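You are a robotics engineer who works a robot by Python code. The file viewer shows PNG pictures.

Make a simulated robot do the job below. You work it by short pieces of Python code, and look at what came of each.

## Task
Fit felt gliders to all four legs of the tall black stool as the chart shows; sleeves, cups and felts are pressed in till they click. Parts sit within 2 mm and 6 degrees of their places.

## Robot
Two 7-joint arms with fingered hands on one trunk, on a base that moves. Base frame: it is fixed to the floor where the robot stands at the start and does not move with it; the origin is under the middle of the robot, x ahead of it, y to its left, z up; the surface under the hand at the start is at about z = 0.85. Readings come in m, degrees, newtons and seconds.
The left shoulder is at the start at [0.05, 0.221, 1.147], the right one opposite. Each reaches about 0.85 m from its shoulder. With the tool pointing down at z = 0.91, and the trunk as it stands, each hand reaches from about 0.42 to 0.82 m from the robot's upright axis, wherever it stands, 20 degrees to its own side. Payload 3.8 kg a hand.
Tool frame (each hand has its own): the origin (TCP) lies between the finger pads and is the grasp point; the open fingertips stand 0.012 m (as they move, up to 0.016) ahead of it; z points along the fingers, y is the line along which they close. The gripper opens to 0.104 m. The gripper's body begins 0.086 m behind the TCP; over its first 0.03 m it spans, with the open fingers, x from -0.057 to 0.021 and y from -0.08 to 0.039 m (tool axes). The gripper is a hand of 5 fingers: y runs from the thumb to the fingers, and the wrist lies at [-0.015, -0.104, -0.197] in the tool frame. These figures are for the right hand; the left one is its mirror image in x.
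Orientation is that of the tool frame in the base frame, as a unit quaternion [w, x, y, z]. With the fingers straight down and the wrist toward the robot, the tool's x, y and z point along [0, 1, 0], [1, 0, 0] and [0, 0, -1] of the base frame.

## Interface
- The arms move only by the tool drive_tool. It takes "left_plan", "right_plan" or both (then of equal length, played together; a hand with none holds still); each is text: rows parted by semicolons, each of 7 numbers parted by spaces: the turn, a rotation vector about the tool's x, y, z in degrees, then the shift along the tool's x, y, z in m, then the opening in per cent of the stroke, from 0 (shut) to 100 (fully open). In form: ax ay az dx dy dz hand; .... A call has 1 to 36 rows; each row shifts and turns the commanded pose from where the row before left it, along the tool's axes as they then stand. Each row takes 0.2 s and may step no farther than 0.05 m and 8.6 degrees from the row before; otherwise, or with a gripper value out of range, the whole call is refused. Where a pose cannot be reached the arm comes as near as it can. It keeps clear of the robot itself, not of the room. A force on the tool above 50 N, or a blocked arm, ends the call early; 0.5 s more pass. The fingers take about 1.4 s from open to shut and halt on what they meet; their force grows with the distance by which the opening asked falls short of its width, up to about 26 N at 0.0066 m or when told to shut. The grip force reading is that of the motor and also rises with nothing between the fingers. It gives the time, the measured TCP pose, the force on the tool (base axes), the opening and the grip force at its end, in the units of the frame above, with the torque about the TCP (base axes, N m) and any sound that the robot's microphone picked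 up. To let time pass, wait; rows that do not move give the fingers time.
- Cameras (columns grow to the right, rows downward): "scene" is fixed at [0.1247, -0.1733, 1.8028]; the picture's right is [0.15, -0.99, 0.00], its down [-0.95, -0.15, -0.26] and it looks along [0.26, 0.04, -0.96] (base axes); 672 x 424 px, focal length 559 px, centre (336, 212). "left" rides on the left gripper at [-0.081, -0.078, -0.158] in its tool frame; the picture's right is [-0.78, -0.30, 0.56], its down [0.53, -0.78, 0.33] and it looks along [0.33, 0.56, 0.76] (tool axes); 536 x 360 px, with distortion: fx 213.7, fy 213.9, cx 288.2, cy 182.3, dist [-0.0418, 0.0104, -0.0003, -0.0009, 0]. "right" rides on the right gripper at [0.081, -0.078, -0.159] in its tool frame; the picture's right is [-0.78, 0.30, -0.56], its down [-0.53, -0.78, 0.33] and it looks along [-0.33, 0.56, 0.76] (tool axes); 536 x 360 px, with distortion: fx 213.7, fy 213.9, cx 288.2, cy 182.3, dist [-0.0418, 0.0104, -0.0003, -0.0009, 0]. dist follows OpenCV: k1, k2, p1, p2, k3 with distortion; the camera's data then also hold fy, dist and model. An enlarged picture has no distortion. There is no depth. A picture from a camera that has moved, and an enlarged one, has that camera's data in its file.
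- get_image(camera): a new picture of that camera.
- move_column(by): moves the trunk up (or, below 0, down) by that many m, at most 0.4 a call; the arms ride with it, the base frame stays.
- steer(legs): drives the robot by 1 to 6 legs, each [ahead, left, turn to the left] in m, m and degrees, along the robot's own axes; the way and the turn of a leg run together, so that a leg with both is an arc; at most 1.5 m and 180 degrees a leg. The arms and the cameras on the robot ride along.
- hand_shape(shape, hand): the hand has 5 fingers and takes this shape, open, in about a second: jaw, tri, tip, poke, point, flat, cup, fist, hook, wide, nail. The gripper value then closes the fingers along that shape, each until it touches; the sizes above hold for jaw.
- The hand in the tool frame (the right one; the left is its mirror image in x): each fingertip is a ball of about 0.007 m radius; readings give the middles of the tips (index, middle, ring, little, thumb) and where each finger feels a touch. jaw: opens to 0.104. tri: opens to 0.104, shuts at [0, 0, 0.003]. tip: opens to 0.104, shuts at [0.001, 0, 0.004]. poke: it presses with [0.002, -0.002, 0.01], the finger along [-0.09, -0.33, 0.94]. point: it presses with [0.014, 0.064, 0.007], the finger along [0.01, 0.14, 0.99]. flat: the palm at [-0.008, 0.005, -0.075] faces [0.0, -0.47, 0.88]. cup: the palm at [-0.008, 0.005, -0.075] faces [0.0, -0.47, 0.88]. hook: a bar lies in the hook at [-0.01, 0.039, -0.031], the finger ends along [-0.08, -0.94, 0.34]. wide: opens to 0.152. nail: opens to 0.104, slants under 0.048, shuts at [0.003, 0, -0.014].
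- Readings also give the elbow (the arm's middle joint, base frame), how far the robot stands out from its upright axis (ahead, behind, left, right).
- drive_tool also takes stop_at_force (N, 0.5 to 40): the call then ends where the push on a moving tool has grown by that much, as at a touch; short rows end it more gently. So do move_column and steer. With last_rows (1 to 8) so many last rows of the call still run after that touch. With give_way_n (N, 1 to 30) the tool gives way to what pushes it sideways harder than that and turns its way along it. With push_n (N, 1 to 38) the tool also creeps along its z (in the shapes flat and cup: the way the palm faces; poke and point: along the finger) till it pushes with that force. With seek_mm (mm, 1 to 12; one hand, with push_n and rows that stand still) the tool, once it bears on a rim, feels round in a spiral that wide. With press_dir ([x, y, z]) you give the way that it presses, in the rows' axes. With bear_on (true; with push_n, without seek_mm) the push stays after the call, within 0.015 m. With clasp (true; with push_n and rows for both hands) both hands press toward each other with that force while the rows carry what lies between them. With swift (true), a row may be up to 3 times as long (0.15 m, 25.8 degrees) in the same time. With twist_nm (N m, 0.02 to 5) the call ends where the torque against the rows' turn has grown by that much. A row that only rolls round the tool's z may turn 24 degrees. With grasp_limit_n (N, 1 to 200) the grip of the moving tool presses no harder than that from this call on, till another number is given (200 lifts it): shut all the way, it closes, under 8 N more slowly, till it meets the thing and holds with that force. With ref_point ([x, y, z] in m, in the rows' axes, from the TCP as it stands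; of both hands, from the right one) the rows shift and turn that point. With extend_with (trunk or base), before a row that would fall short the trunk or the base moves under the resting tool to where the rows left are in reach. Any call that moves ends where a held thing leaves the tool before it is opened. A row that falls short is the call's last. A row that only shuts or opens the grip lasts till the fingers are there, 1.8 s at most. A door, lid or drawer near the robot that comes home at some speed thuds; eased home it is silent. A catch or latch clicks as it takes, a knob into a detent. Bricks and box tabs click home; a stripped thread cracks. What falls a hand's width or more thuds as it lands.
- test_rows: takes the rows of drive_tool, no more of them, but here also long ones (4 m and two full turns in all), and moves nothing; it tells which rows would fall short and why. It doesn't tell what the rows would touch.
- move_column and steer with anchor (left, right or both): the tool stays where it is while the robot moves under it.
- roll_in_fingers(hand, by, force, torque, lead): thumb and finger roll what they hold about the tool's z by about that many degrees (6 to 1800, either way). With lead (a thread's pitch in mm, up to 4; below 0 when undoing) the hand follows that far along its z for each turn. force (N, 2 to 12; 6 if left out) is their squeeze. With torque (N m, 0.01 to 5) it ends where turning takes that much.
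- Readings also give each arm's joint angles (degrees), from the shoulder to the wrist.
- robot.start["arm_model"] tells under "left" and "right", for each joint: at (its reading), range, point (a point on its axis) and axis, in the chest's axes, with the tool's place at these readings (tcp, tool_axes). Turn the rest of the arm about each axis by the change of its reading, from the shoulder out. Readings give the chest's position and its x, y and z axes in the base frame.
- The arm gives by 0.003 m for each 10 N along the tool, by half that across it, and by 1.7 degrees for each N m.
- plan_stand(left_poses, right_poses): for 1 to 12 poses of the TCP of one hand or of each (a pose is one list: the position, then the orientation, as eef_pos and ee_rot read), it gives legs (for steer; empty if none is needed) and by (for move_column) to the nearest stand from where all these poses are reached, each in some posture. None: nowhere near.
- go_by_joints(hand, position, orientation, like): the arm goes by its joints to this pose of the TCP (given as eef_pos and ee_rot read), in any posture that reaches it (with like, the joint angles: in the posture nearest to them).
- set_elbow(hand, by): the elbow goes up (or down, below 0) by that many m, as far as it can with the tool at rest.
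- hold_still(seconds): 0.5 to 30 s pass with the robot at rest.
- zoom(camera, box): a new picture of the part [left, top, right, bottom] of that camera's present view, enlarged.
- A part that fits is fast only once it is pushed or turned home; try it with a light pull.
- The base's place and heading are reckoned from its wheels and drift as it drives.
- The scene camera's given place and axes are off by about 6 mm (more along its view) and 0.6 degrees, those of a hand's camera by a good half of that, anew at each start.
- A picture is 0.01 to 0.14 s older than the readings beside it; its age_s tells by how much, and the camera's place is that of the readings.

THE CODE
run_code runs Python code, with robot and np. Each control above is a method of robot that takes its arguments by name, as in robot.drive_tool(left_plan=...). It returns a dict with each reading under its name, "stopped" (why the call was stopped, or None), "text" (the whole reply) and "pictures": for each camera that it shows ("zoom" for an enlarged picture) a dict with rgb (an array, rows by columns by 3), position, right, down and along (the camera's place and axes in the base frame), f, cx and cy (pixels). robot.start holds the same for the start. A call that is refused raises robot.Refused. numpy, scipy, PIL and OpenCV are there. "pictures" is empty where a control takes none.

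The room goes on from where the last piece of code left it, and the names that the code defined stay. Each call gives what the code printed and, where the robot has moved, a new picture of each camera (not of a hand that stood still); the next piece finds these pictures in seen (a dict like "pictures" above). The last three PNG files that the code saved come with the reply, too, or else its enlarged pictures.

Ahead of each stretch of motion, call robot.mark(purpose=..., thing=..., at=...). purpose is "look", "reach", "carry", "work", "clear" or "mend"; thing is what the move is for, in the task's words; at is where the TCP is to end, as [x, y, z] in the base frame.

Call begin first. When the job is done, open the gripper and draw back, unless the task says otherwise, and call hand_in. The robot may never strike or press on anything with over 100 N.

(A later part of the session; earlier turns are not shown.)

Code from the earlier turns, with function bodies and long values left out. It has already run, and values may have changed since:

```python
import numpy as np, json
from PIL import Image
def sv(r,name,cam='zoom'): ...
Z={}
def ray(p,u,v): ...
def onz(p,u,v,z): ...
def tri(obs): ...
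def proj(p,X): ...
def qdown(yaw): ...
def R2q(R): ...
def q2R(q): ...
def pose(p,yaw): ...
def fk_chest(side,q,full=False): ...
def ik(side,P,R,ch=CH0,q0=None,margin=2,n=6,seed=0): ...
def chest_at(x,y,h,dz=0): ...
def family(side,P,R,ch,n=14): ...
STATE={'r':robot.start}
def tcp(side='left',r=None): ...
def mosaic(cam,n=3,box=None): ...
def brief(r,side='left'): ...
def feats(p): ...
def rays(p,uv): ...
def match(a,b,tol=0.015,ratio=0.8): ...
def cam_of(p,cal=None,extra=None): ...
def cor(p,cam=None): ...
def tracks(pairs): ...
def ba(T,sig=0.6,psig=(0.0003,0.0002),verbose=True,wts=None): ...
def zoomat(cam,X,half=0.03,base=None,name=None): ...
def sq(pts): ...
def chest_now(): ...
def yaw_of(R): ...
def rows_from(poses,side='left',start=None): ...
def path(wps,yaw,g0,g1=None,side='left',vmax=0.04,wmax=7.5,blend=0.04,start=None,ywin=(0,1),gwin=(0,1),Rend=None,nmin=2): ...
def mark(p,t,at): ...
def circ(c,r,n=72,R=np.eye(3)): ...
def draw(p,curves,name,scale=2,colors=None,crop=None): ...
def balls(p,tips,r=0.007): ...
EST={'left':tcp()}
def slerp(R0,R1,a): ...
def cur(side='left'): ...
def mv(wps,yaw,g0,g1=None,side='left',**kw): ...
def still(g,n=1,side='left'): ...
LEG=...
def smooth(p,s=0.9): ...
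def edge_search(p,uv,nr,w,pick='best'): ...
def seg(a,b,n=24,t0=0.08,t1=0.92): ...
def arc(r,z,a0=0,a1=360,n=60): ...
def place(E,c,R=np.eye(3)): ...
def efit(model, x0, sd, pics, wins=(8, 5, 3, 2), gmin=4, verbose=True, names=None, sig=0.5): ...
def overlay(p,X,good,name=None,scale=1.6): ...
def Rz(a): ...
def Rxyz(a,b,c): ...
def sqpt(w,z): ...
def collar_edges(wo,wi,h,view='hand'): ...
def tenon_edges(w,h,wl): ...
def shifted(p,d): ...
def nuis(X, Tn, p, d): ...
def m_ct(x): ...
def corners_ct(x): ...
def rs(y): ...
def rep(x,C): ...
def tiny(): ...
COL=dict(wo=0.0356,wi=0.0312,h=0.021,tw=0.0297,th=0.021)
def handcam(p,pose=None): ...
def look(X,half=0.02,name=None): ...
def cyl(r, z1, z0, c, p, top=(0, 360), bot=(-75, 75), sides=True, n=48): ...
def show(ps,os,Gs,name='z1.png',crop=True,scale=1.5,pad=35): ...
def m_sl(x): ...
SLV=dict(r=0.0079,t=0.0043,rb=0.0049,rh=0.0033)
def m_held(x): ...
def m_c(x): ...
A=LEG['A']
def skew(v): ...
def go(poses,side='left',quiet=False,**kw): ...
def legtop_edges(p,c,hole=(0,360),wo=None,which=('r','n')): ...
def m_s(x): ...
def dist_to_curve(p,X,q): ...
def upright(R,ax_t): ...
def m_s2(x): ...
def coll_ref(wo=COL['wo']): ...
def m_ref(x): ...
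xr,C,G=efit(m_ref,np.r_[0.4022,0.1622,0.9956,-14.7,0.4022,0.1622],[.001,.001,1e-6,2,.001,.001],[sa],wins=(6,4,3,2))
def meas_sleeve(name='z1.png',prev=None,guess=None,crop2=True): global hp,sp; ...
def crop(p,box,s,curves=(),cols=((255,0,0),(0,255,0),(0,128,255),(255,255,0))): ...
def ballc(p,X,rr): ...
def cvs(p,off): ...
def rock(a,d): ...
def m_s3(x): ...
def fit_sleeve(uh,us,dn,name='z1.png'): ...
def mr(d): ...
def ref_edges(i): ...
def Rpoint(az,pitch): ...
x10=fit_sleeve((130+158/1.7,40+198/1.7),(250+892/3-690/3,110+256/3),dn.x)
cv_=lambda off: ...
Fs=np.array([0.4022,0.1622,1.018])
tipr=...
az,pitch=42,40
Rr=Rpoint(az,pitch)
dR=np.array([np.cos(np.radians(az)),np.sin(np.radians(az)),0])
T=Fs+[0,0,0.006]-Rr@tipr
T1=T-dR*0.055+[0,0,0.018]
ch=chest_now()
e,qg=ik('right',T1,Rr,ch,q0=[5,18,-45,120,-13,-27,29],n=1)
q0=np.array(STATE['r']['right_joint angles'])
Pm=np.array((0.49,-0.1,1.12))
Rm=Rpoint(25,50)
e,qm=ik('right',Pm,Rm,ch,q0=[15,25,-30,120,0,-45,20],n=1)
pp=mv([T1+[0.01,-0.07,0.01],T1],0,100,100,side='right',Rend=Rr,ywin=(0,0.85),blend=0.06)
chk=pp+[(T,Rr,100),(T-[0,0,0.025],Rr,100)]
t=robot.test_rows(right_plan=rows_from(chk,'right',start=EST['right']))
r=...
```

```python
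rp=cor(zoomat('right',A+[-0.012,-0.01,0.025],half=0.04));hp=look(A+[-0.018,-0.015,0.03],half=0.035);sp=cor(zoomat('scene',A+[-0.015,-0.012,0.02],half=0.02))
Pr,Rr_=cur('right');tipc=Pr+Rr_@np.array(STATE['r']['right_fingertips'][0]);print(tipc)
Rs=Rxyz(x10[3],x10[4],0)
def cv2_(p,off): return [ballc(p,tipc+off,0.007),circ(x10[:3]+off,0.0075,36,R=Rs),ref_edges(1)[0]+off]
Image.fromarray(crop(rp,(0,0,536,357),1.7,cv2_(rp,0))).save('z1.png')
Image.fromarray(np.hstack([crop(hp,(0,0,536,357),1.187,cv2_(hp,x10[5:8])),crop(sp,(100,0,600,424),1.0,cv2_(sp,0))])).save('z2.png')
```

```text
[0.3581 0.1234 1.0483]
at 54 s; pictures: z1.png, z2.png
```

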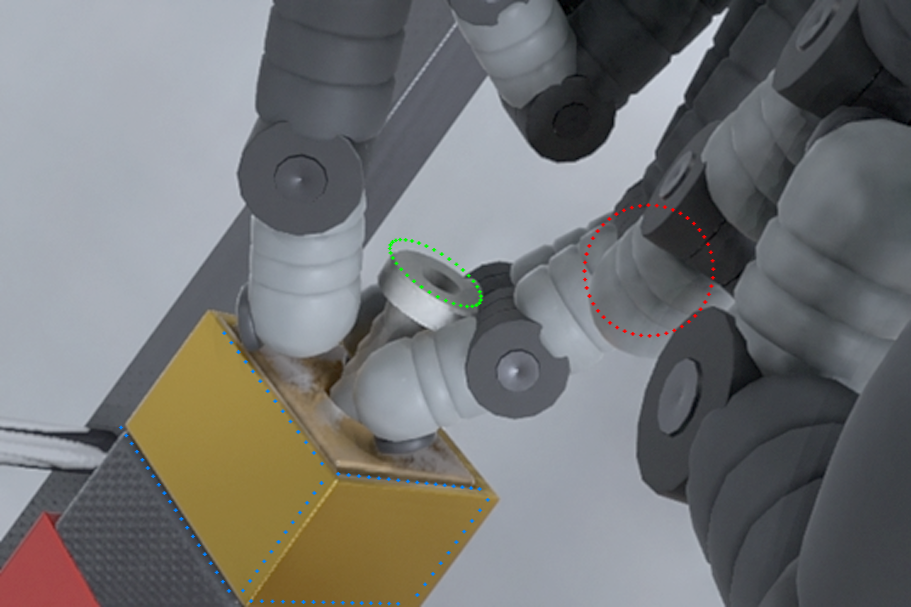

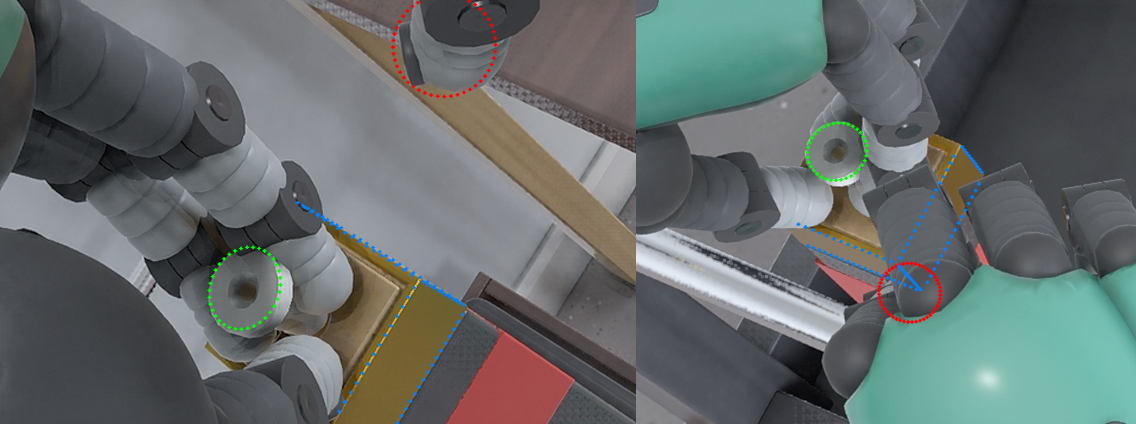

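```python
lw=handcam(robot.zoom(camera='left',box=[200,0,536,260])['pictures']['zoom'],cur());lw['cam']='left'
rw_=cor(dict(robot.zoom(camera='right',box=[190,90,400,270])['pictures']['zoom'],cam='right'))
Image.fromarray(crop(lw,(0,0,536,357),1.7)).save('z1.png');Image.fromarray(crop(rw_,(0,0,536,357),1.7)).save('z2.png')
```

```text
at 54 s; pictures: z1.png, z2.png
```

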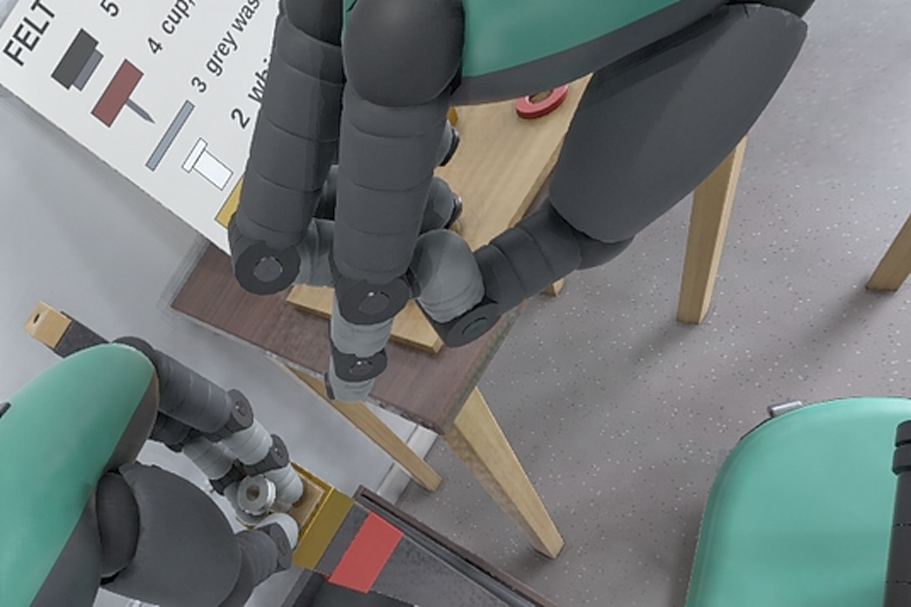

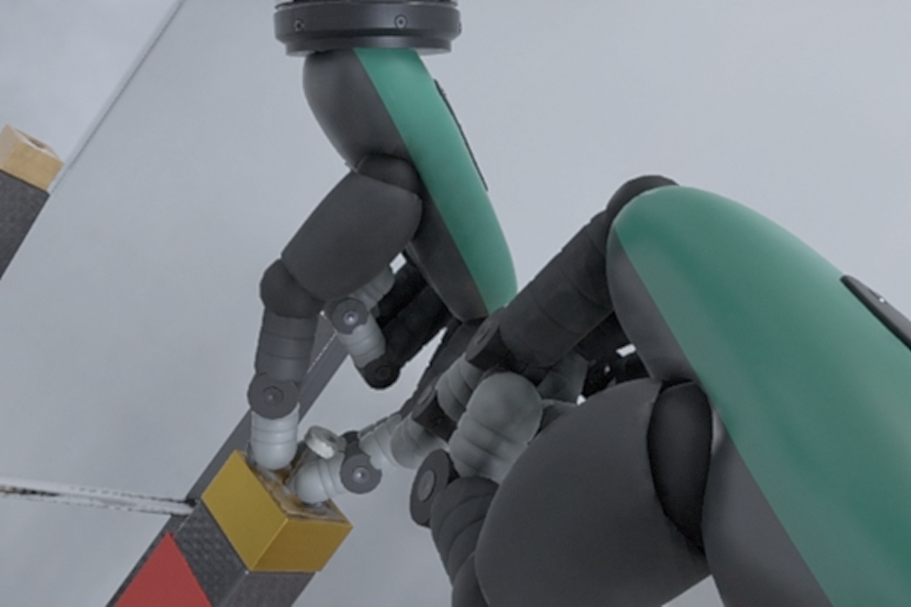

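```python
lq=dict(lw);lq['position']=lw['position']-x10[5:8]
PL,RL=cur();PLs=PL-x10[5:8]
def t2(a,b): 
    X,e=tri([(lq,a[0]/1.7,a[1]/1.7),(rw_,b[0]/1.7,b[1]/1.7)]);return X,round(e[0]*2e3,1)
for nm,a,b in [('R DIP',(361,362),(424,405)),('R PIP',(373,299),(484,338)),('R thumb IP',(471,329),(428,485)),('R tip',(352,386),(410,441)),('R MCP',(402,45),(655,212))]:
    X,e=t2(a,b);print(nm,X,e,'rel tip in left-tool axes',(RL.T@(X-tipc)*1e3).round(0))
X,e=t2((278,452),(358,474));print('L DIP',e,(RL.T@(X-PLs)*1e3).round(0))
X,e=t2((256,492),(322,439));print('flange',e,(RL.T@(X-PLs)*1e3).round(0))
o,d=ray(lq,238/1.7,408/1.7);o=RL.T@(o-PLs);d=RL.T@d;print('L PIP',((o+d*(-0.017-o[0])/d[0])*1e3).round(0))
o,d=ray(lq,268/1.7,266/1.7);o=Rr_.T@(o-Pr);d=Rr_.T@d;Xm=Pr+Rr_@(o+d*(-0.003-o[0])/d[0]);print('R mid PIP',(RL.T@(Xm-tipc)*1e3).round(0))
tiny()
```

```text
R DIP [0.3475 0.1218 1.0585] 1.8 rel tip in left-tool axes [ -9.  -6. -10.]
R PIP [0.3357 0.1162 1.0815] 1.0 rel tip in left-tool axes [-21. -10. -34.]
R thumb IP [0.3253 0.1041 1.0493] 0.6 rel tip in left-tool axes [-37.  -9.  -1.]
R tip [0.3565 0.1231 1.0462] 0.8 rel tip in left-tool axes [-1. -1.  2.]
R MCP [0.3191 0.0985 1.122 ] 0.4 rel tip in left-tool axes [-45.  -7. -74.]
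L DIP 0.2 [-15.  17.  -7.]
flange 1.3 [-0.  6. -8.]
L PIP [-17.  28. -31.]
R mid PIP [ -6.   7. -47.]
at 54 s; pictures: none, as the robot has not moved
```

```python
az,pitch=40,40
Rr=Rpoint(az,pitch);dR=np.array([np.cos(np.radians(az)),np.sin(np.radians(az)),0]);tipp=np.array([0.014,0.063,0.0])
Fc=np.array([0.4017,0.1622,1.018])
Tt=Fc+[0,0,0.007]-Rr@tipp;T1=Tt-dR*0.04+[0,0,0.012]
pp=mv([T1],0,100,100,side='right',Rend=Rr,vmax=0.03)
t=robot.test_rows(right_plan=rows_from(pp+[(Tt,Rr,100),(Tt-[0,0,0.025],Rr,100)],'right',start=EST['right']));print(t['text'][:300],T1)
if 'every row is in reach' in t['text']:
    mark('mend','white sleeve',Tt)
    r=go(pp,'right')
    r=robot.hand_shape(shape='point',hand='right');STATE['r']=r;print(r['right_fingertips'],r['right_ft_force'],r['left_ft_force'])
    rp=cor(zoomat('right',A+[-0.012,-0.01,0.025],half=0.04));hp=look(A+[-0.018,-0.015,0.03],half=0.035)
    Pr,Rr_=cur('right');tipc=Pr+Rr_@np.array(STATE['r']['right_fingertips'][0]);print(tipc)
    Image.fromarray(np.hstack([crop(rp,(0,0,536,357),1.2,cv2_(rp,0)),crop(hp,(0,0,536,357),1.2,cv2_(hp,x10[5:8]))])).save('z1.png')
```

```text
every row is in reach
right fingertips at the last pose, as now bent (base frame): [[0.38, 0.129, 0.95], [0.356, 0.094, 0.979], [0.36, 0.076, 0.982], [0.363, 0.063, 0.985], [0.35, 0.109, 0.976]] [0.349  0.0997 0.9887]
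t=56.4 stop: - | pos [0.3493, 0.1009, 0.9893] F [0.0, -0.1, 0.3] w 0.0 ff 0.1 q [3.9, 30.0, -58.2, 125.4, -46.3, -27.2, 62.1] elb [0.0416, -0.3456, 1.0054]
   {'left_touch': [[-0.0055, 0.0094, 0.0064], [0.0076, 0.0065, 0.0057], None, None, [0.0002, -0.0117, 0.0102]]}
   resid mm [0.3 1.2 0.6] deg [ 0.31 -0.01  0.49]
[[0.0145, 0.0651, -0.0014], [-0.0095, -0.007, -0.0555], [-0.0247, -0.0112, -0.0569], [-0.0356, -0.0105, -0.0622], [0.0176, 0.0332, -0.0272]] [0.5, -0.2, 0.4] [-1.6, 0.6, 7.0]
[0.3709 0.1375 1.0399]
at 58 s; pictures: scene, right, z1.png
```

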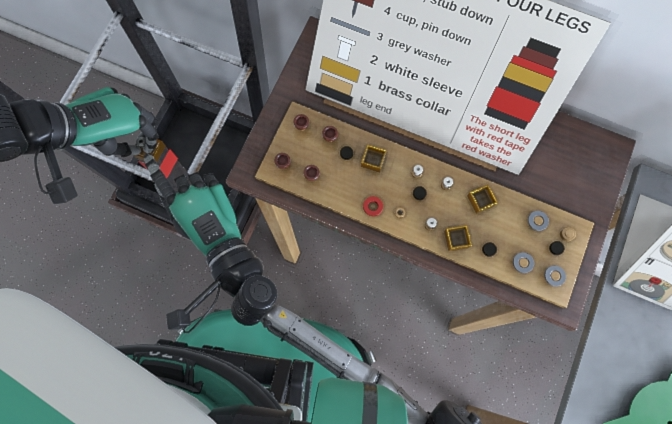

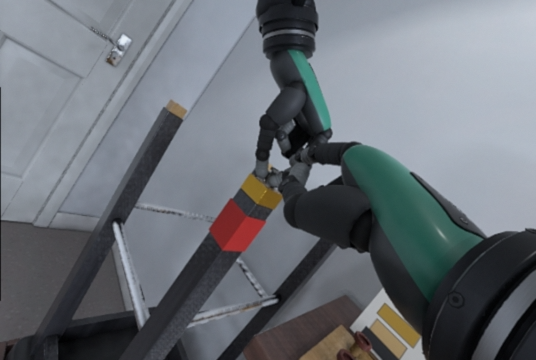

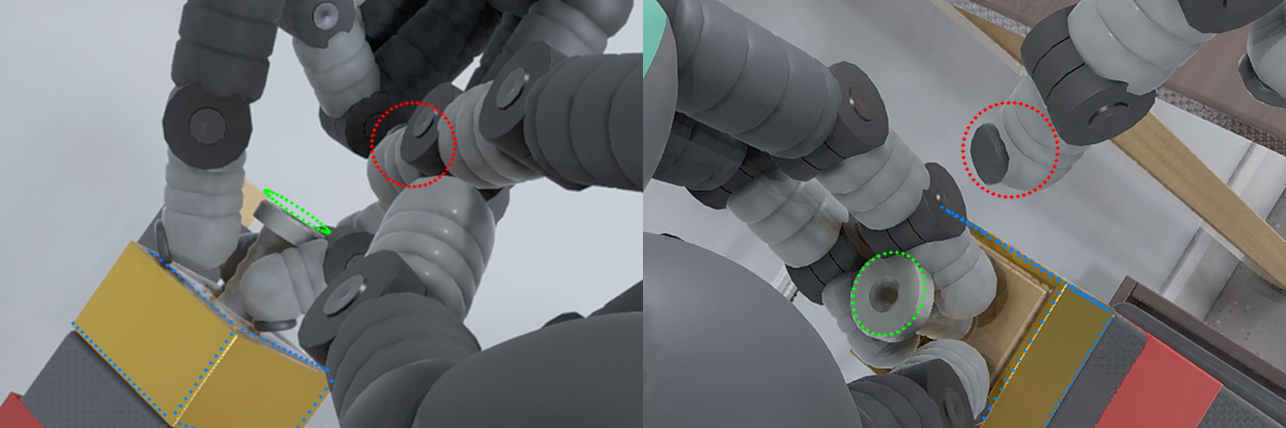

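```python
def go2(pl,pr,**kw):
    rl=rows_from(pl,'left',start=EST['left']);rr=rows_from(pr,'right',start=EST['right'])
    r=robot.drive_tool(left_plan=rl,right_plan=rr,**kw);STATE['r']=r
    for s,pp in (('left',pl),('right',pr)):
        P,R=tcp(s,r);print(s,'pos',P,'resid',((P-pp[-1][0])*1e3).round(1),'F',r.get(s+'_mean force',r[s+'_ft_force']),r.get(s+'_touch'))
        EST[s]=(np.array(pp[-1][0]),pp[-1][1]) if r['stopped'] is None else (P,pp[-1][1])
    print(r['time_s'],r['stopped'],[ (k,v) for k,v in r.items() if 'sound' in k or 'heard' in k or 'click' in k])
    return r
Pr,Rr_=cur('right');PL,RL=cur()
off=np.array([-0.001,0,-0.002])
Tt=Pr+(Fc+[-0.0005,0.0005,0.0115]-(tipc+off))
pr=mv([Tt+[0,0,0.004]-dR*0.015,Tt],0,100,100,side='right',Rend=Rr_,vmax=0.01,blend=0.015)
pl=[(PL+[0,0,0.0014*min(1,(i+1)/3)],RL,10.5) for i in range(len(pr))]
mark('mend','white sleeve',Tt)
r=go2(pl,pr)
def views(name='z1.png'):
    global rp,hp,tipc
    rp=cor(zoomat('right',A+[-0.002,-0.002,0.017],half=0.022));hp=look(A+[-0.002,0,0.017],half=0.022)
    Pr,Rr_=cur('right');tipc=Pr+Rr_@np.array(STATE['r']['right_fingertips'][0])
    Image.fromarray(np.hstack([crop(rp,(60,0,480,357),1.5),crop(hp,(60,0,480,357),1.5)])).save(name)
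views()
```

```text
left pos [0.3975 0.168  1.0072] resid [-1.3 -0.7 -2.4] F [1.5, -0.4, 4.5] [[-0.0073, 0.0101, 0.0068], [0.0048, 0.0085, 0.0019], None, None, [0.0003, -0.0096, 0.0102]]
right pos [0.3807 0.1262 0.9805] resid [ 0.3  0.7 -0.1] F [0.2, 0.8, -0.9] None
60.1 None []
at 61 s; pictures: scene, right, z1.png
```

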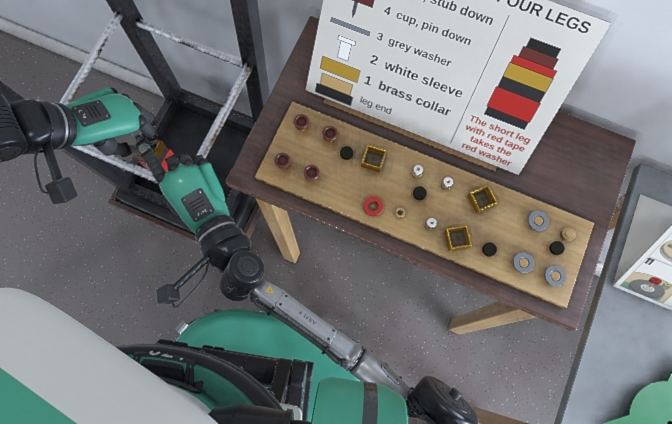

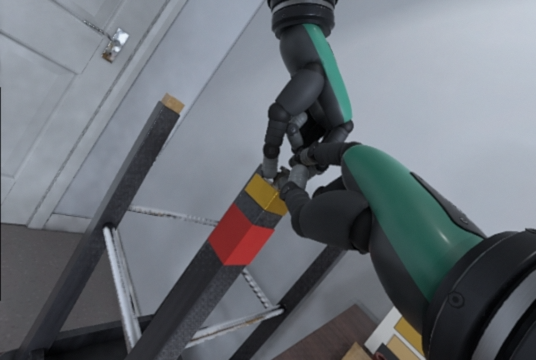

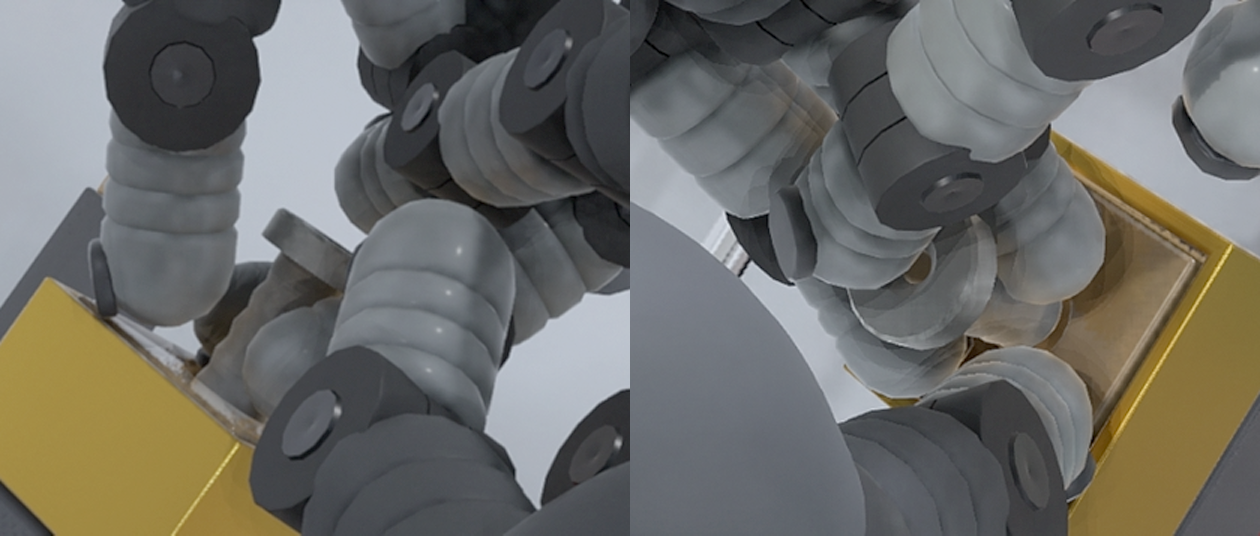

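```python
Pr,Rr_=cur('right');Tp=Pr+RL@np.array([0,-0.001,0])
pr=[(Tp-[0,0,z],Rr_,100) for z in np.arange(0.002,0.0141,0.0015)]
mark('mend','white sleeve',pr[-1][0])
r=go(pr,'right',stop_at_force=11);print('went',(Pr-cur('right')[0])*1e3,r['right_fingertips'][0],r.get('right_touch'),r['left_ft_force'])
views()
```

```text
t=62.9 stop: - | pos [0.3811, 0.1264, 0.9684] F [-0.8, 1.5, 3.4] w 0.0 ff 0.1 q [7.2, 23.1, -57.9, 115.4, -48.0, -23.6, 63.9] elb [0.0639, -0.3119, 0.9981]
   {'left_touch': [[-0.006, 0.0099, 0.0017], [0.005, 0.009, 0.0012], None, None, [-0.0003, -0.0106, 0.0098]]}
   resid mm [1.4 0.2 1.8] deg [ 0.22 -0.23  0.27]
went [ 0.2086 -0.8252 13.4506] [0.0153, 0.0647, -0.0019] [[0.0134, 0.0624, 0.0002], None, None, None, None] [-0.2, -0.1, 4.1]
at 63 s; pictures: scene, right, z1.png
```

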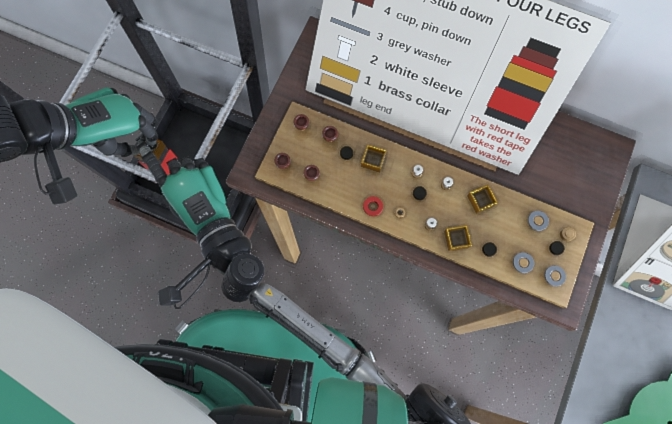

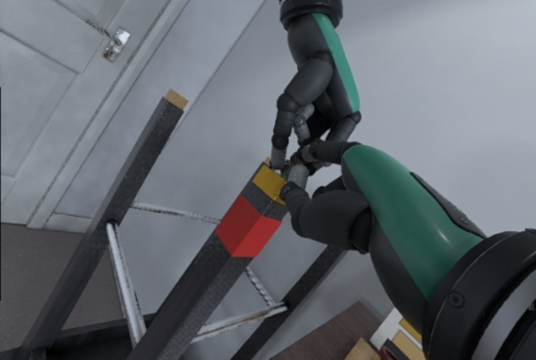

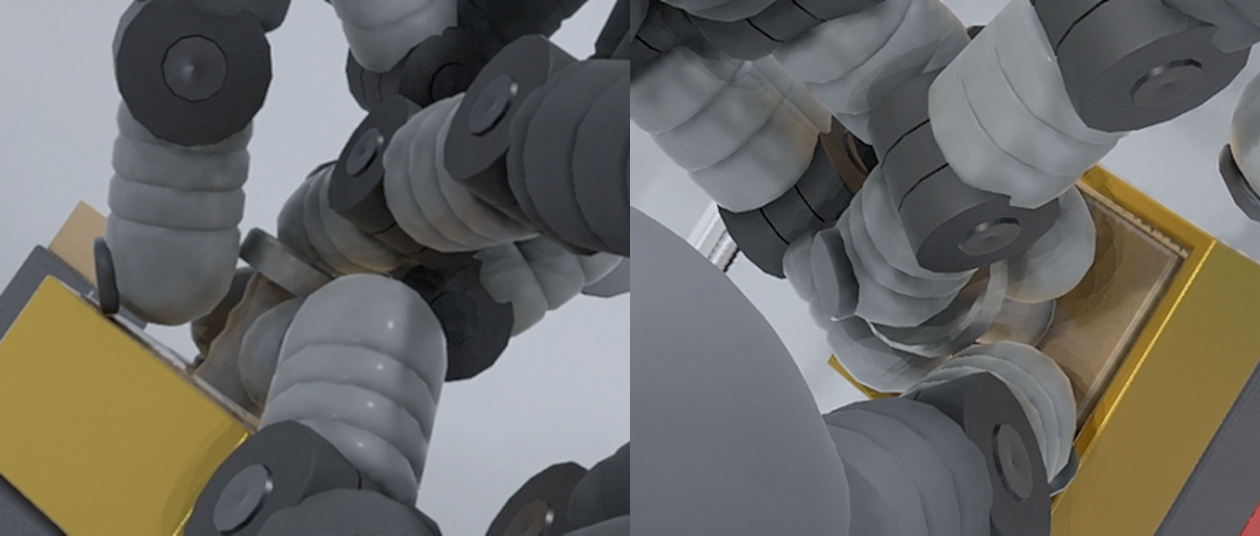

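```python
Pr,Rr_=cur('right');PL,RL=cur()
zs=[0.0015,0.003,0.004,0.005,0.006,0.007,0.008,0.009,0.009,0.009]
gs=[10.5,10.5,10.5,14,17.5,21,25,29,33,33]
pr=[(Pr-[0,0,z],Rr_,100) for z in zs]
pl=[(PL+[0,0,0.003*min(1,max(0,(i-2)/5))],RL,g) for i,g in enumerate(gs)]
mark('mend','white sleeve',pr[-1][0])
r=go2(pl,pr);print(r['left_fingertips'])
views()
```

```text
left pos [0.399  0.1681 1.0095] resid [ 0.2 -0.6 -3.1] F [0.05, 0.03, 0.24] None
right pos [0.3807 0.1265 0.9583] resid [0.5 0.2 0.1] F [0.28, 0.48, 3.35] [[0.0141, 0.0571, 0.0015], None, None, None, None]
65.4 None [('heard', 'snap')]
[[-0.0094, 0.0237, 0.0037], [0.0092, 0.0241, 0.0039], [0.0243, -0.0068, -0.0556], [0.0368, -0.0074, -0.0609], [-0.0003, -0.0248, 0.0025]]
at 65 s; pictures: scene, right, left, z1.png
```

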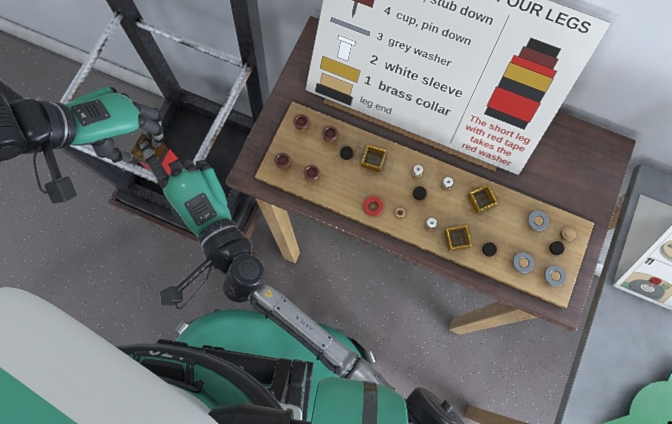

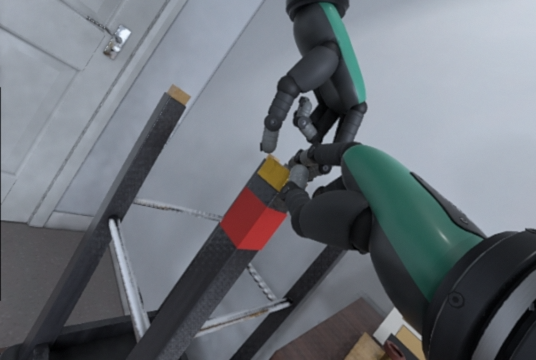

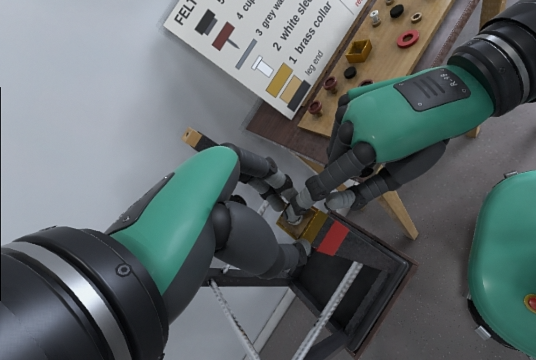

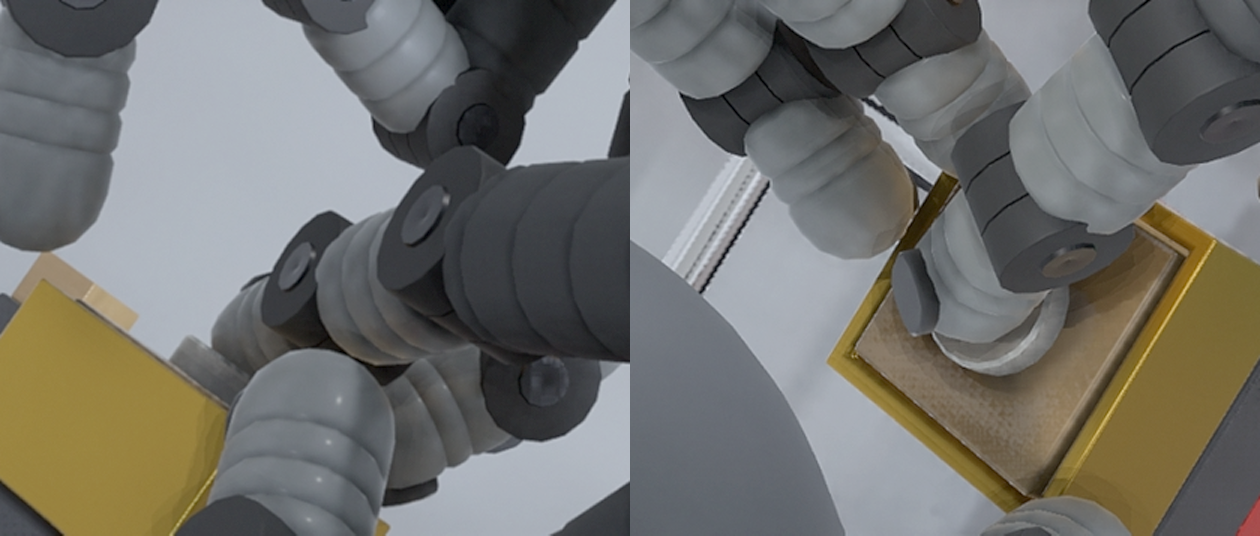

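```python
Pr,Rr_=cur('right');PL,RL=cur()
EST['left']=(tcp()[0],RL)
park=np.array([0.40,-0.46,1.15])
pr=mv([Pr+[0,0,0.015]-dR*0.01,Pr+[0,0,0.03]-dR*0.06,(0.44,-0.08,1.06),(0.45,-0.3,1.12),park],0,100,100,side='right',Rend=Rpoint(-5,55),ywin=(0.15,1),blend=0.06)
t=robot.test_rows(right_plan=rows_from(pr,'right',start=EST['right']));print(len(pr),t['text'][:300])
if 'every row is in reach' in t['text']:
    PL=cur()[0];n=len(pr)
    pl=[(PL+[0,0,0.035*np.clip((i-3)/4,0,1)],slerp(RL,qdown(-45),np.clip((i-3)/4,0,1)),33+14*np.clip((i-3)/4,0,1)) for i in range(n)]
    mark('clear','white sleeve',park)
    r=go2(pl,pr);print(r['right_elbow'],r['right_joint angles'])
    hp=look(A+[0,0,0.0],half=0.03);sp=cor(zoomat('scene',A,half=0.02))
    Image.fromarray(np.hstack([crop(hp,(60,0,480,357),1.187),crop(sp,(150,0,550,424),1)])).save('z1.png')
```

```text
19 every row is in reach
right fingertips at the last pose, as now bent (base frame): [[0.453, -0.451, 1.185], [0.361, -0.467, 1.193], [0.354, -0.481, 1.197], [0.351, -0.493, 1.2], [0.412, -0.443, 1.19]]
left pos [0.3989 0.1694 1.0431] resid [-0.1  1.3 -1.4] F [0.5, -0.5, 0.6] None
right pos [ 0.4009 -0.46    1.151 ] resid [0.9 0.  1. ] F [-0.5, -0.3, 0.3] None
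69.6 None []
[-0.0851, -0.4561, 1.4159] [42.5, 132.2, -63.9, 133.8, -36.9, -15.5, 145.8]
at 70 s; pictures: scene, right, left, z1.png
```

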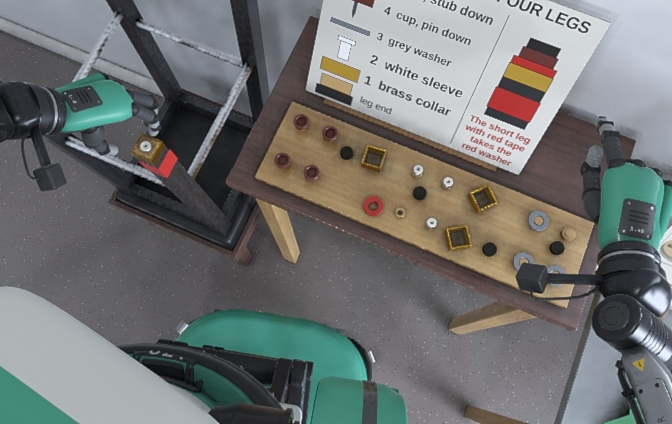

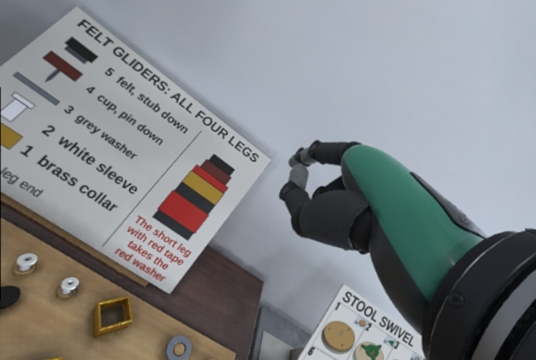

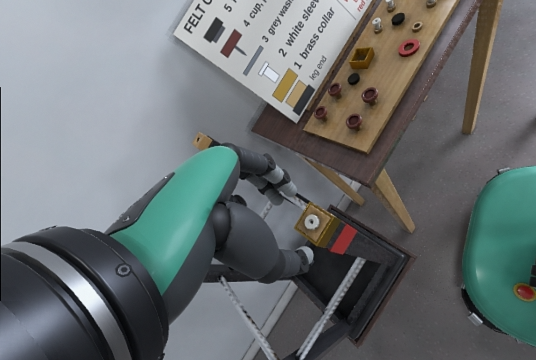

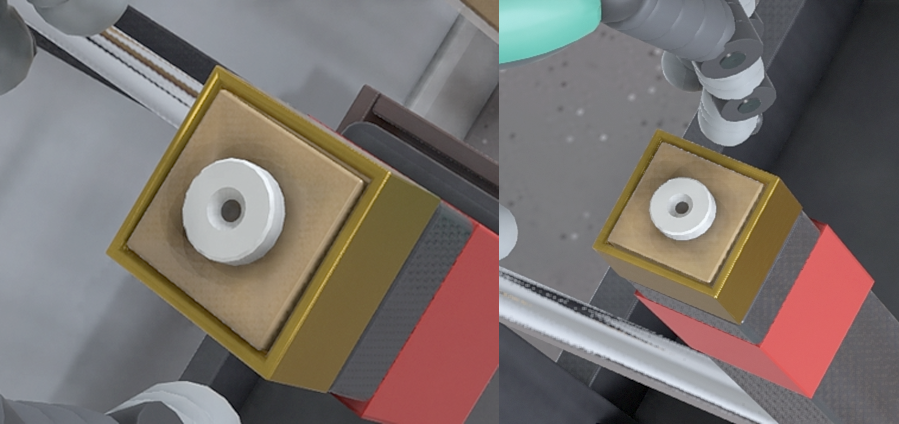

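```python
def box_outline(w,h,c,yaw,p,trim=0.06,n=16):
    # silhouette of an upright square box whose top is at c
    R=Rz(yaw);v=R.T@(p['position']-c);cs=[np.array(q)*w/2 for q in [(1,1,0),(-1,1,0),(-1,-1,0),(1,-1,0)]];ns=[(0,1),(-1,0),(0,-1),(1,0)]
    vis=[(np.dot(nn,v[:2])>w/2+0.004) for nn in ns];hid=[(np.dot(nn,v[:2])<w/2-0.002) for nn in ns];dz=np.array([0,0,-h]);E=[]
    for i in range(4):
        a,b=cs[i],cs[(i+1)%4]
        if vis[i]: E.append(seg(a+dz,b+dz,n,trim,1-trim))
        elif hid[i]: E.append(seg(a,b,n,trim,1-trim))
        if vis[i]!=vis[(i+1)%4]: E.append(seg(b,b+dz,10,0.12,0.88))
    return E
def flange_edges(c,p,top=(0,360)):
    return cyl(0.0075,0,0,c,p,top=(95,265),bot=None,sides=False)+cyl(0.0033,0,0,c,p,bot=None,sides=False,n=24)+[arc(0.0018,-0.0017,n=16)]+cyl(0.0079,0,-SLV['t'],c,p,top=None,bot=(-70,70),sides=False)
def mk(ps):
    def m(x):
        out=[]
        for i,p in enumerate(ps):
            a=place(box_outline(COL['wo'],0.021,c_init,y_init,p),x[:3],Rz(x[3]));b=place(flange_edges(c_init,p),np.r_[x[4:6],x[2]+x[6]])
            out.append((np.r_[a[0],b[0]]+(x[7:10] if (len(ps)>1 and i==0) else 0),np.r_[a[1],b[1]]))
        return out
    return m
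c_init=xr[:3];y_init=-14
d0=onz(hp,60+230/1.187,207/1.187,0.9999)-np.r_[xr[4:6],0.9999];print(d0)
x,C,G=efit(mk([hp,sp]),np.r_[xr[:4],xr[4:6],0.0043,d0],np.r_[.001,.001,1e-5,2,.0005,.0005,.002,.002,.002,.002],[hp,sp],wins=(6,4,3,2),gmin=3);rep(x,C)
show([hp,sp],mk([hp,sp])(x),G,scale=1.4,pad=15)
xh,C,G=efit(mk([hp]),np.r_[xr[:3]+d0,xr[3],xr[4:6]+d0[:2],0.0043],np.r_[.002,.002,.003,2,.002,.002,.002],[hp],wins=(6,4,3,2),gmin=3);rep(xh,C);print(cur()[0])
```

```text
[ 0.0012 -0.0004  0.    ]
  fit: n=328 good=290 rms=0.41
[  0.4026   0.1625   0.9956 -13.7274   0.4023   0.1622   0.0054   0.0008   0.0001   0.0006]
[0.0001 0.0001 0.     0.1852 0.0001 0.0001 0.0003 0.0002 0.0001 0.0004]
  fit: n=164 good=141 rms=0.37
[  0.4034   0.1625   0.9961 -13.7996   0.4031   0.1623   0.0054]
[0.0002 0.0001 0.0004 0.2166 0.0006 0.0001 0.0011]
[0.399  0.1681 1.0445]
at 70 s; pictures: z1.png
```

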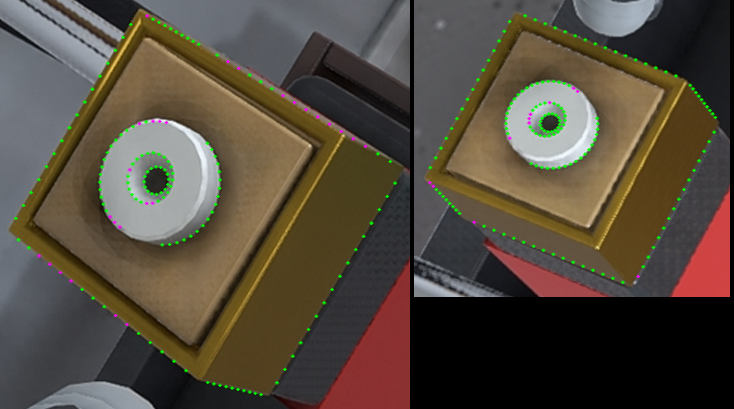

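```python
LEG['A']=np.array([0.4023,0.1622,0.9956])
RW=np.array([0.3987,-0.2015,0.8683])
mark('reach','red washer',RW+[0,0,0.003])
r=robot.hand_shape(shape='nail',hand='left');STATE['r']=r;print(r['left_fingertips'])
P=cur()[0]
r=go(mv([(0.40,0.06,1.05),(RW[0],RW[1],0.97),RW+[0,0,0.038]],-45,100,46,blend=0.07,gwin=(0,0.7)));print(r['left_fingertips'])
hp=look(RW+[0,0,0.012],half=0.04,name='z1.png')
rp=cor(zoomat('right',RW+[0,0,0.025],half=0.045,name='z2.png'))
```

```text
[[-0.0009, 0.0576, 0.003], [0.0087, -0.004, -0.0442], [0.0243, -0.0068, -0.0556], [0.0368, -0.0074, -0.0609], [-0.0007, -0.0589, 0.001]]
t=73.9 stop: - | pos [0.3994, -0.2023, 0.9041] F [-0.5, -0.4, -0.5] w 0.0473 ff 0.0 q [59.2, 2.7, -85.6, 86.6, 32.5, -61.9, 43.6] elb [0.2697, 0.2047, 1.1149]
   resid mm [ 0.7 -0.8 -2.2] deg [ 0.15 -0.06 -0.08]
[[-0.001, 0.0309, -0.0141], [0.0095, -0.0043, -0.0471], [0.0243, -0.0068, -0.0556], [0.0363, -0.0081, -0.0614], [-0.0012, -0.0307, -0.0139]]
at 74 s; pictures: scene, left, z1.png, z2.png
```

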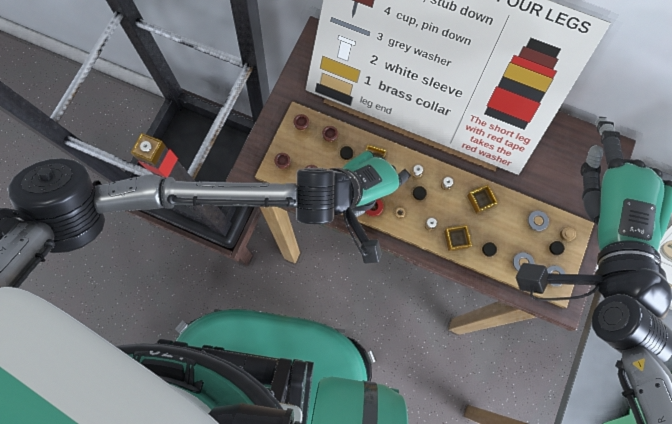

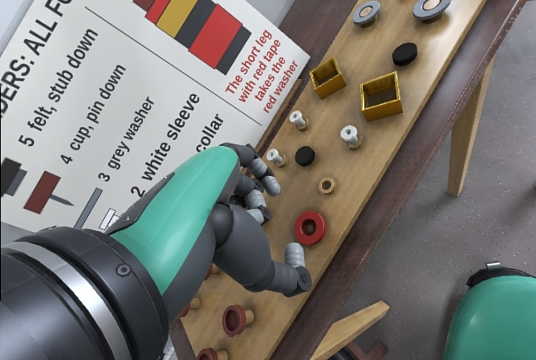

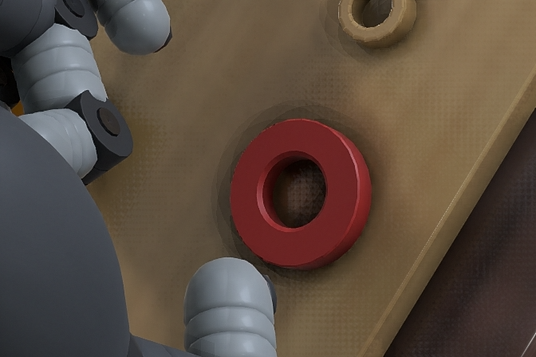

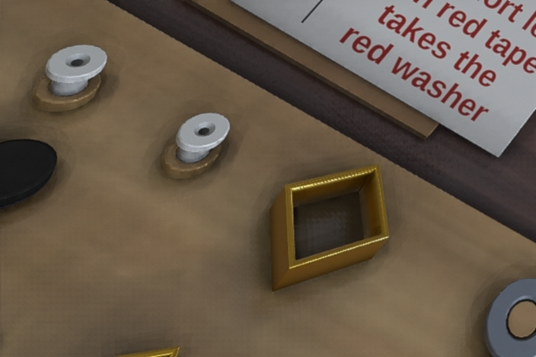

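```python
sb=cor(Z['b']);k2=cor(Z['k2']);Z['rw']=hp
def ring_edges(ro,ri,t,c,p,ch=0.0005):
    return cyl(ro,-ch,-ch,c,p,top=(100,260),bot=None,sides=False)+cyl(ro,0,-t+ch,c,p,top=None,bot=(-75,75),sides=False)+cyl(ri,-ch*2,0,c,p,top=(-65,65),bot=None,sides=False)+cyl(ri,0,-t+ch,c,p,top=None,bot=(125,235),sides=False)
ps=[hp,k2,sb];c0=onz(sb,117,205,0.8685)
def m(x):
    out=[]
    for i,p in enumerate(ps):
        X,Tn=place(ring_edges(x[3],x[4],x[5],c0,p),x[:3]);out.append((X+(x[6+3*i:9+3*i] if i<2 else 0),Tn))
    return out
x0=np.r_[c0,0.018,0.0085,0.007,onz(hp,293,190,0.8685)-c0,onz(k2,338,295,0.8685)-c0];print(x0)
x,C,G=efit(m,x0,np.r_[.001,.001,.001,.001,.001,.002,.001,.001,.002,.001,.001,.002],ps,wins=(8,6,4,3,2),gmin=3);rep(x,C);show(ps,m(x),G,scale=2,pad=15)
```

```text
[ 0.3991 -0.2013  0.8685  0.018   0.0085  0.007   0.0009 -0.0001  0.     -0.001  -0.0002  0.    ]
  fit: n=216 good=182 rms=0.33
[ 0.3988 -0.2016  0.8683  0.0174  0.0086  0.0068  0.0013  0.0003  0.0006 -0.0001  0.0004  0.    ]
[0.0003 0.0002 0.0009 0.0001 0.0001 0.0005 0.0005 0.0002 0.001  0.0004 0.0005 0.0011]
at 74 s; pictures: z1.png
```

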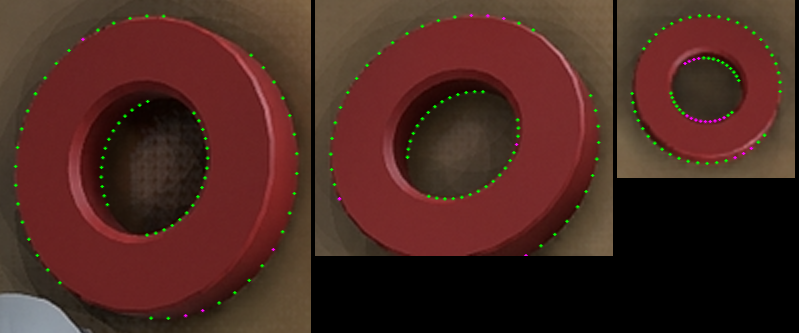

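```python
WR=dict(ro=0.0174,ri=0.0086,t=0.0068)
W=x[:3]+x[6:9];R=qdown(-45);zb=W[2]-0.0068
Tg=np.r_[(W-R@np.array([-0.0013,0,0]))[:2],zb+0.003-0.005]
mark('reach','red washer',Tg-[0,0,0.003])
r=go(mv([Tg+[0,0,0.015],Tg],-45,46,46,vmax=0.018,blend=0.01))
r=go(still(46,3),push_n=3);print(r['left_fingertips'],'nail depth',cur()[0][2]-zb)
hp=look(W,half=0.035,name='z1.png')
```

```text
t=75.0 stop: - | pos [0.4004, -0.1984, 0.8593] F [-0.8, 0.3, -0.4] w 0.0473 ff 0.1 q [56.5, 2.0, -88.6, 81.4, 29.9, -56.2, 44.0] elb [0.2562, 0.2019, 1.1031]
   resid mm [-0.7  2.  -0.8] deg [ 0.15 -0.06 -0.08]
t=76.0 stop: - | pos [0.4003, -0.2004, 0.8568] F [0.06, 0.19, -0.15] w 0.0473 ff 0.1 q [56.3, 1.9, -88.7, 80.9, 29.7, -55.8, 44.0] elb [0.2564, 0.2016, 1.1005]
   resid mm [-0.5 -0.9 -2.9] deg [ 0.09 -0.06 -0.06]
[[-0.001, 0.0309, -0.0141], [0.0095, -0.0043, -0.0471], [0.0243, -0.0068, -0.0556], [0.0363, -0.0081, -0.0614], [-0.0012, -0.0307, -0.0139]] nail depth -0.0053190626967842825
at 76 s; pictures: scene, left, z1.png
```

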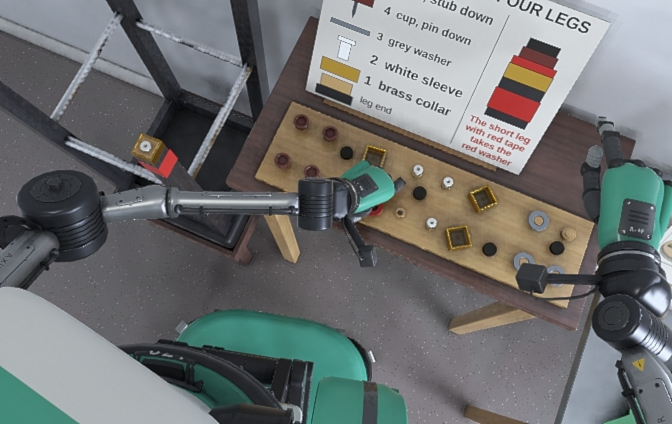

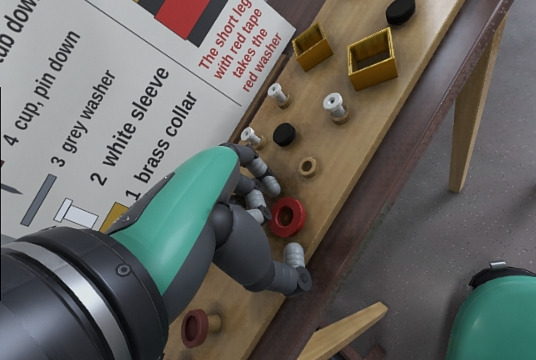

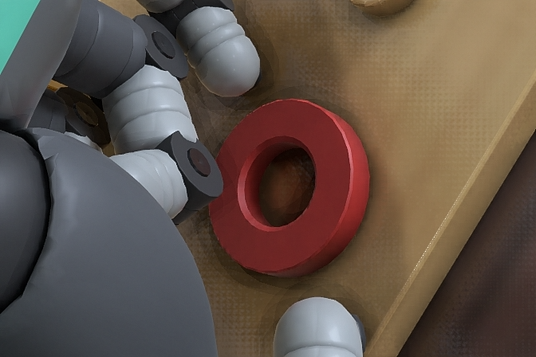

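```python
r=go(still(46,5),push_n=3);print('nail depth',cur()[0][2]-zb)
if r.get('left_mean force',r['left_ft_force'])[2]>1.0 or r['left_ft_force'][2]>1.5:
    r=go(still(0,5),push_n=3,grasp_limit_n=5);print(r['left_fingertips'])
hp=look(W,half=0.035,name='z1.png')
```

```text
t=77.1 stop: - | pos [0.4005, -0.1994, 0.8556] F [0.2, 0.48, 2.69] w 0.0472 ff 0.1 q [56.2, 1.9, -88.7, 80.8, 29.7, -55.7, 43.9] elb [0.2559, 0.1989, 1.1023]
   {'left_touch': [None, None, None, None, [0.0034, -0.0268, -0.0058]]}
   resid mm [-0.1  0.4 -1.2] deg [ 0.09 -0.06 -0.05]
nail depth -0.006520138249043739
t=78.6 stop: - | pos [0.4007, -0.1997, 0.8557] F [0.43, 0.08, 2.69] w 0.0285 ff 5.0 q [56.1, 1.9, -88.7, 80.7, 29.5, -55.6, 44.0] elb [0.2559, 0.1989, 1.1023]
   {'left_touch': [[-0.0031, 0.0168, -0.013], None, None, None, [0.0003, -0.0185, -0.0098]]}
   resid mm [ 0.1 -0.   0.1] deg [ 0.03  0.05 -0.04]
[[-0.0018, 0.0211, -0.014], [0.0094, -0.0036, -0.0514], [0.0242, -0.0078, -0.0591], [0.0358, -0.008, -0.0654], [-0.0009, -0.0229, -0.0147]]
at 79 s; pictures: scene, left, z1.png
```

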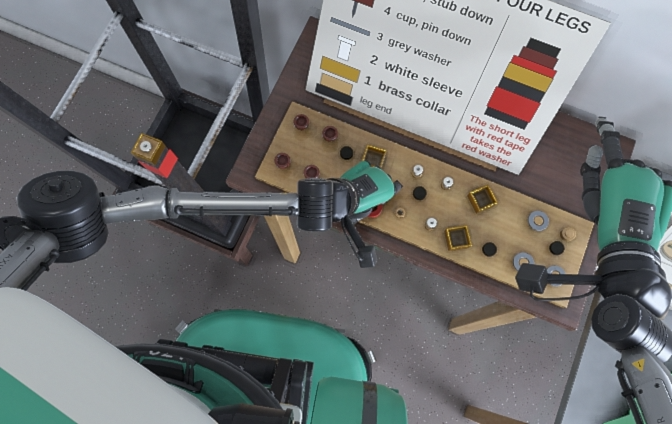

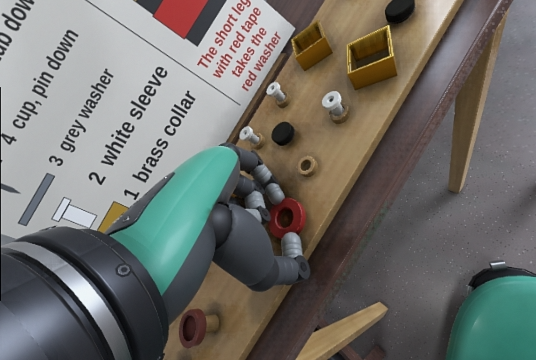

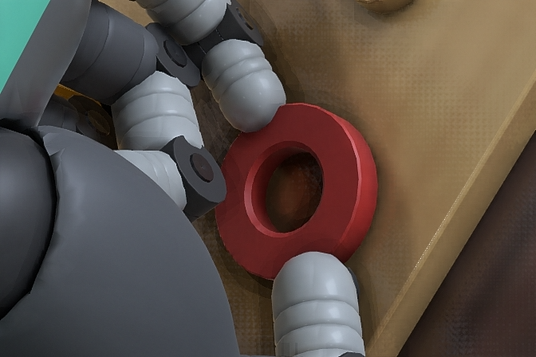

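```python
P,R=cur();R=qdown(-45)
mark('carry','red washer',LEG['A']+[0,0,-0.004])
r=go([(P+[0,0,z],R,0) for z in (0.004,0.012,0.020,0.026)]);print(r['left_fingertips'])
hp=look(W+[0,0,0.026],half=0.03)
def held_ring(hp,c0,D,name='z1.png',sdz=0.002):
    def m(x): return [place(ring_edges(D['ro'],D['ri'],D['t'],c0,hp),x[:3],Rxyz(x[3],x[4],0))]
    x,C,G=efit(m,np.r_[c0,0,0],[.002,.002,sdz,6,6],[hp],wins=(10,7,4,3,2),gmin=3);P,R=cur()
    print('ring top in tool',(R.T@(x[:3]-P)*1e3).round(1),'tilt',x[3:].round(1),'sd',C.round(4))
    if name: show([hp],m(x),G,scale=1.5,pad=60,name=name)
    return x
xw=held_ring(hp,cur()[0]+cur()[1]@np.array([-0.0013,-0.001,-0.013]),WR)
```

```text
t=79.9 stop: - | pos [0.3996, -0.199, 0.88] F [0.6, -0.5, -0.4] w 0.0274 ff 5.3 q [57.7, 2.5, -87.1, 83.9, 31.1, -58.8, 43.6] elb [0.2627, 0.204, 1.1073]
   {'left_touch': [[-0.0028, 0.0153, -0.0136], None, None, None, [0.0, -0.0168, -0.0113]]}
   resid mm [-1.   0.7 -1.7] deg [ 0.15 -0.06 -0.08]
[[-0.0028, 0.0197, -0.0141], [0.0092, -0.0025, -0.0568], [0.0254, -0.0061, -0.064], [0.0369, -0.006, -0.0696], [-0.0015, -0.0226, -0.0136]]
  fit: n=72 good=60 rms=0.46
ring top in tool [ -2.4  -1.9 -13. ] tilt [-0.5 -1.9] sd [0.0005 0.0001 0.0007 0.7643 0.6316]
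at 80 s; pictures: scene, left, z1.png
```

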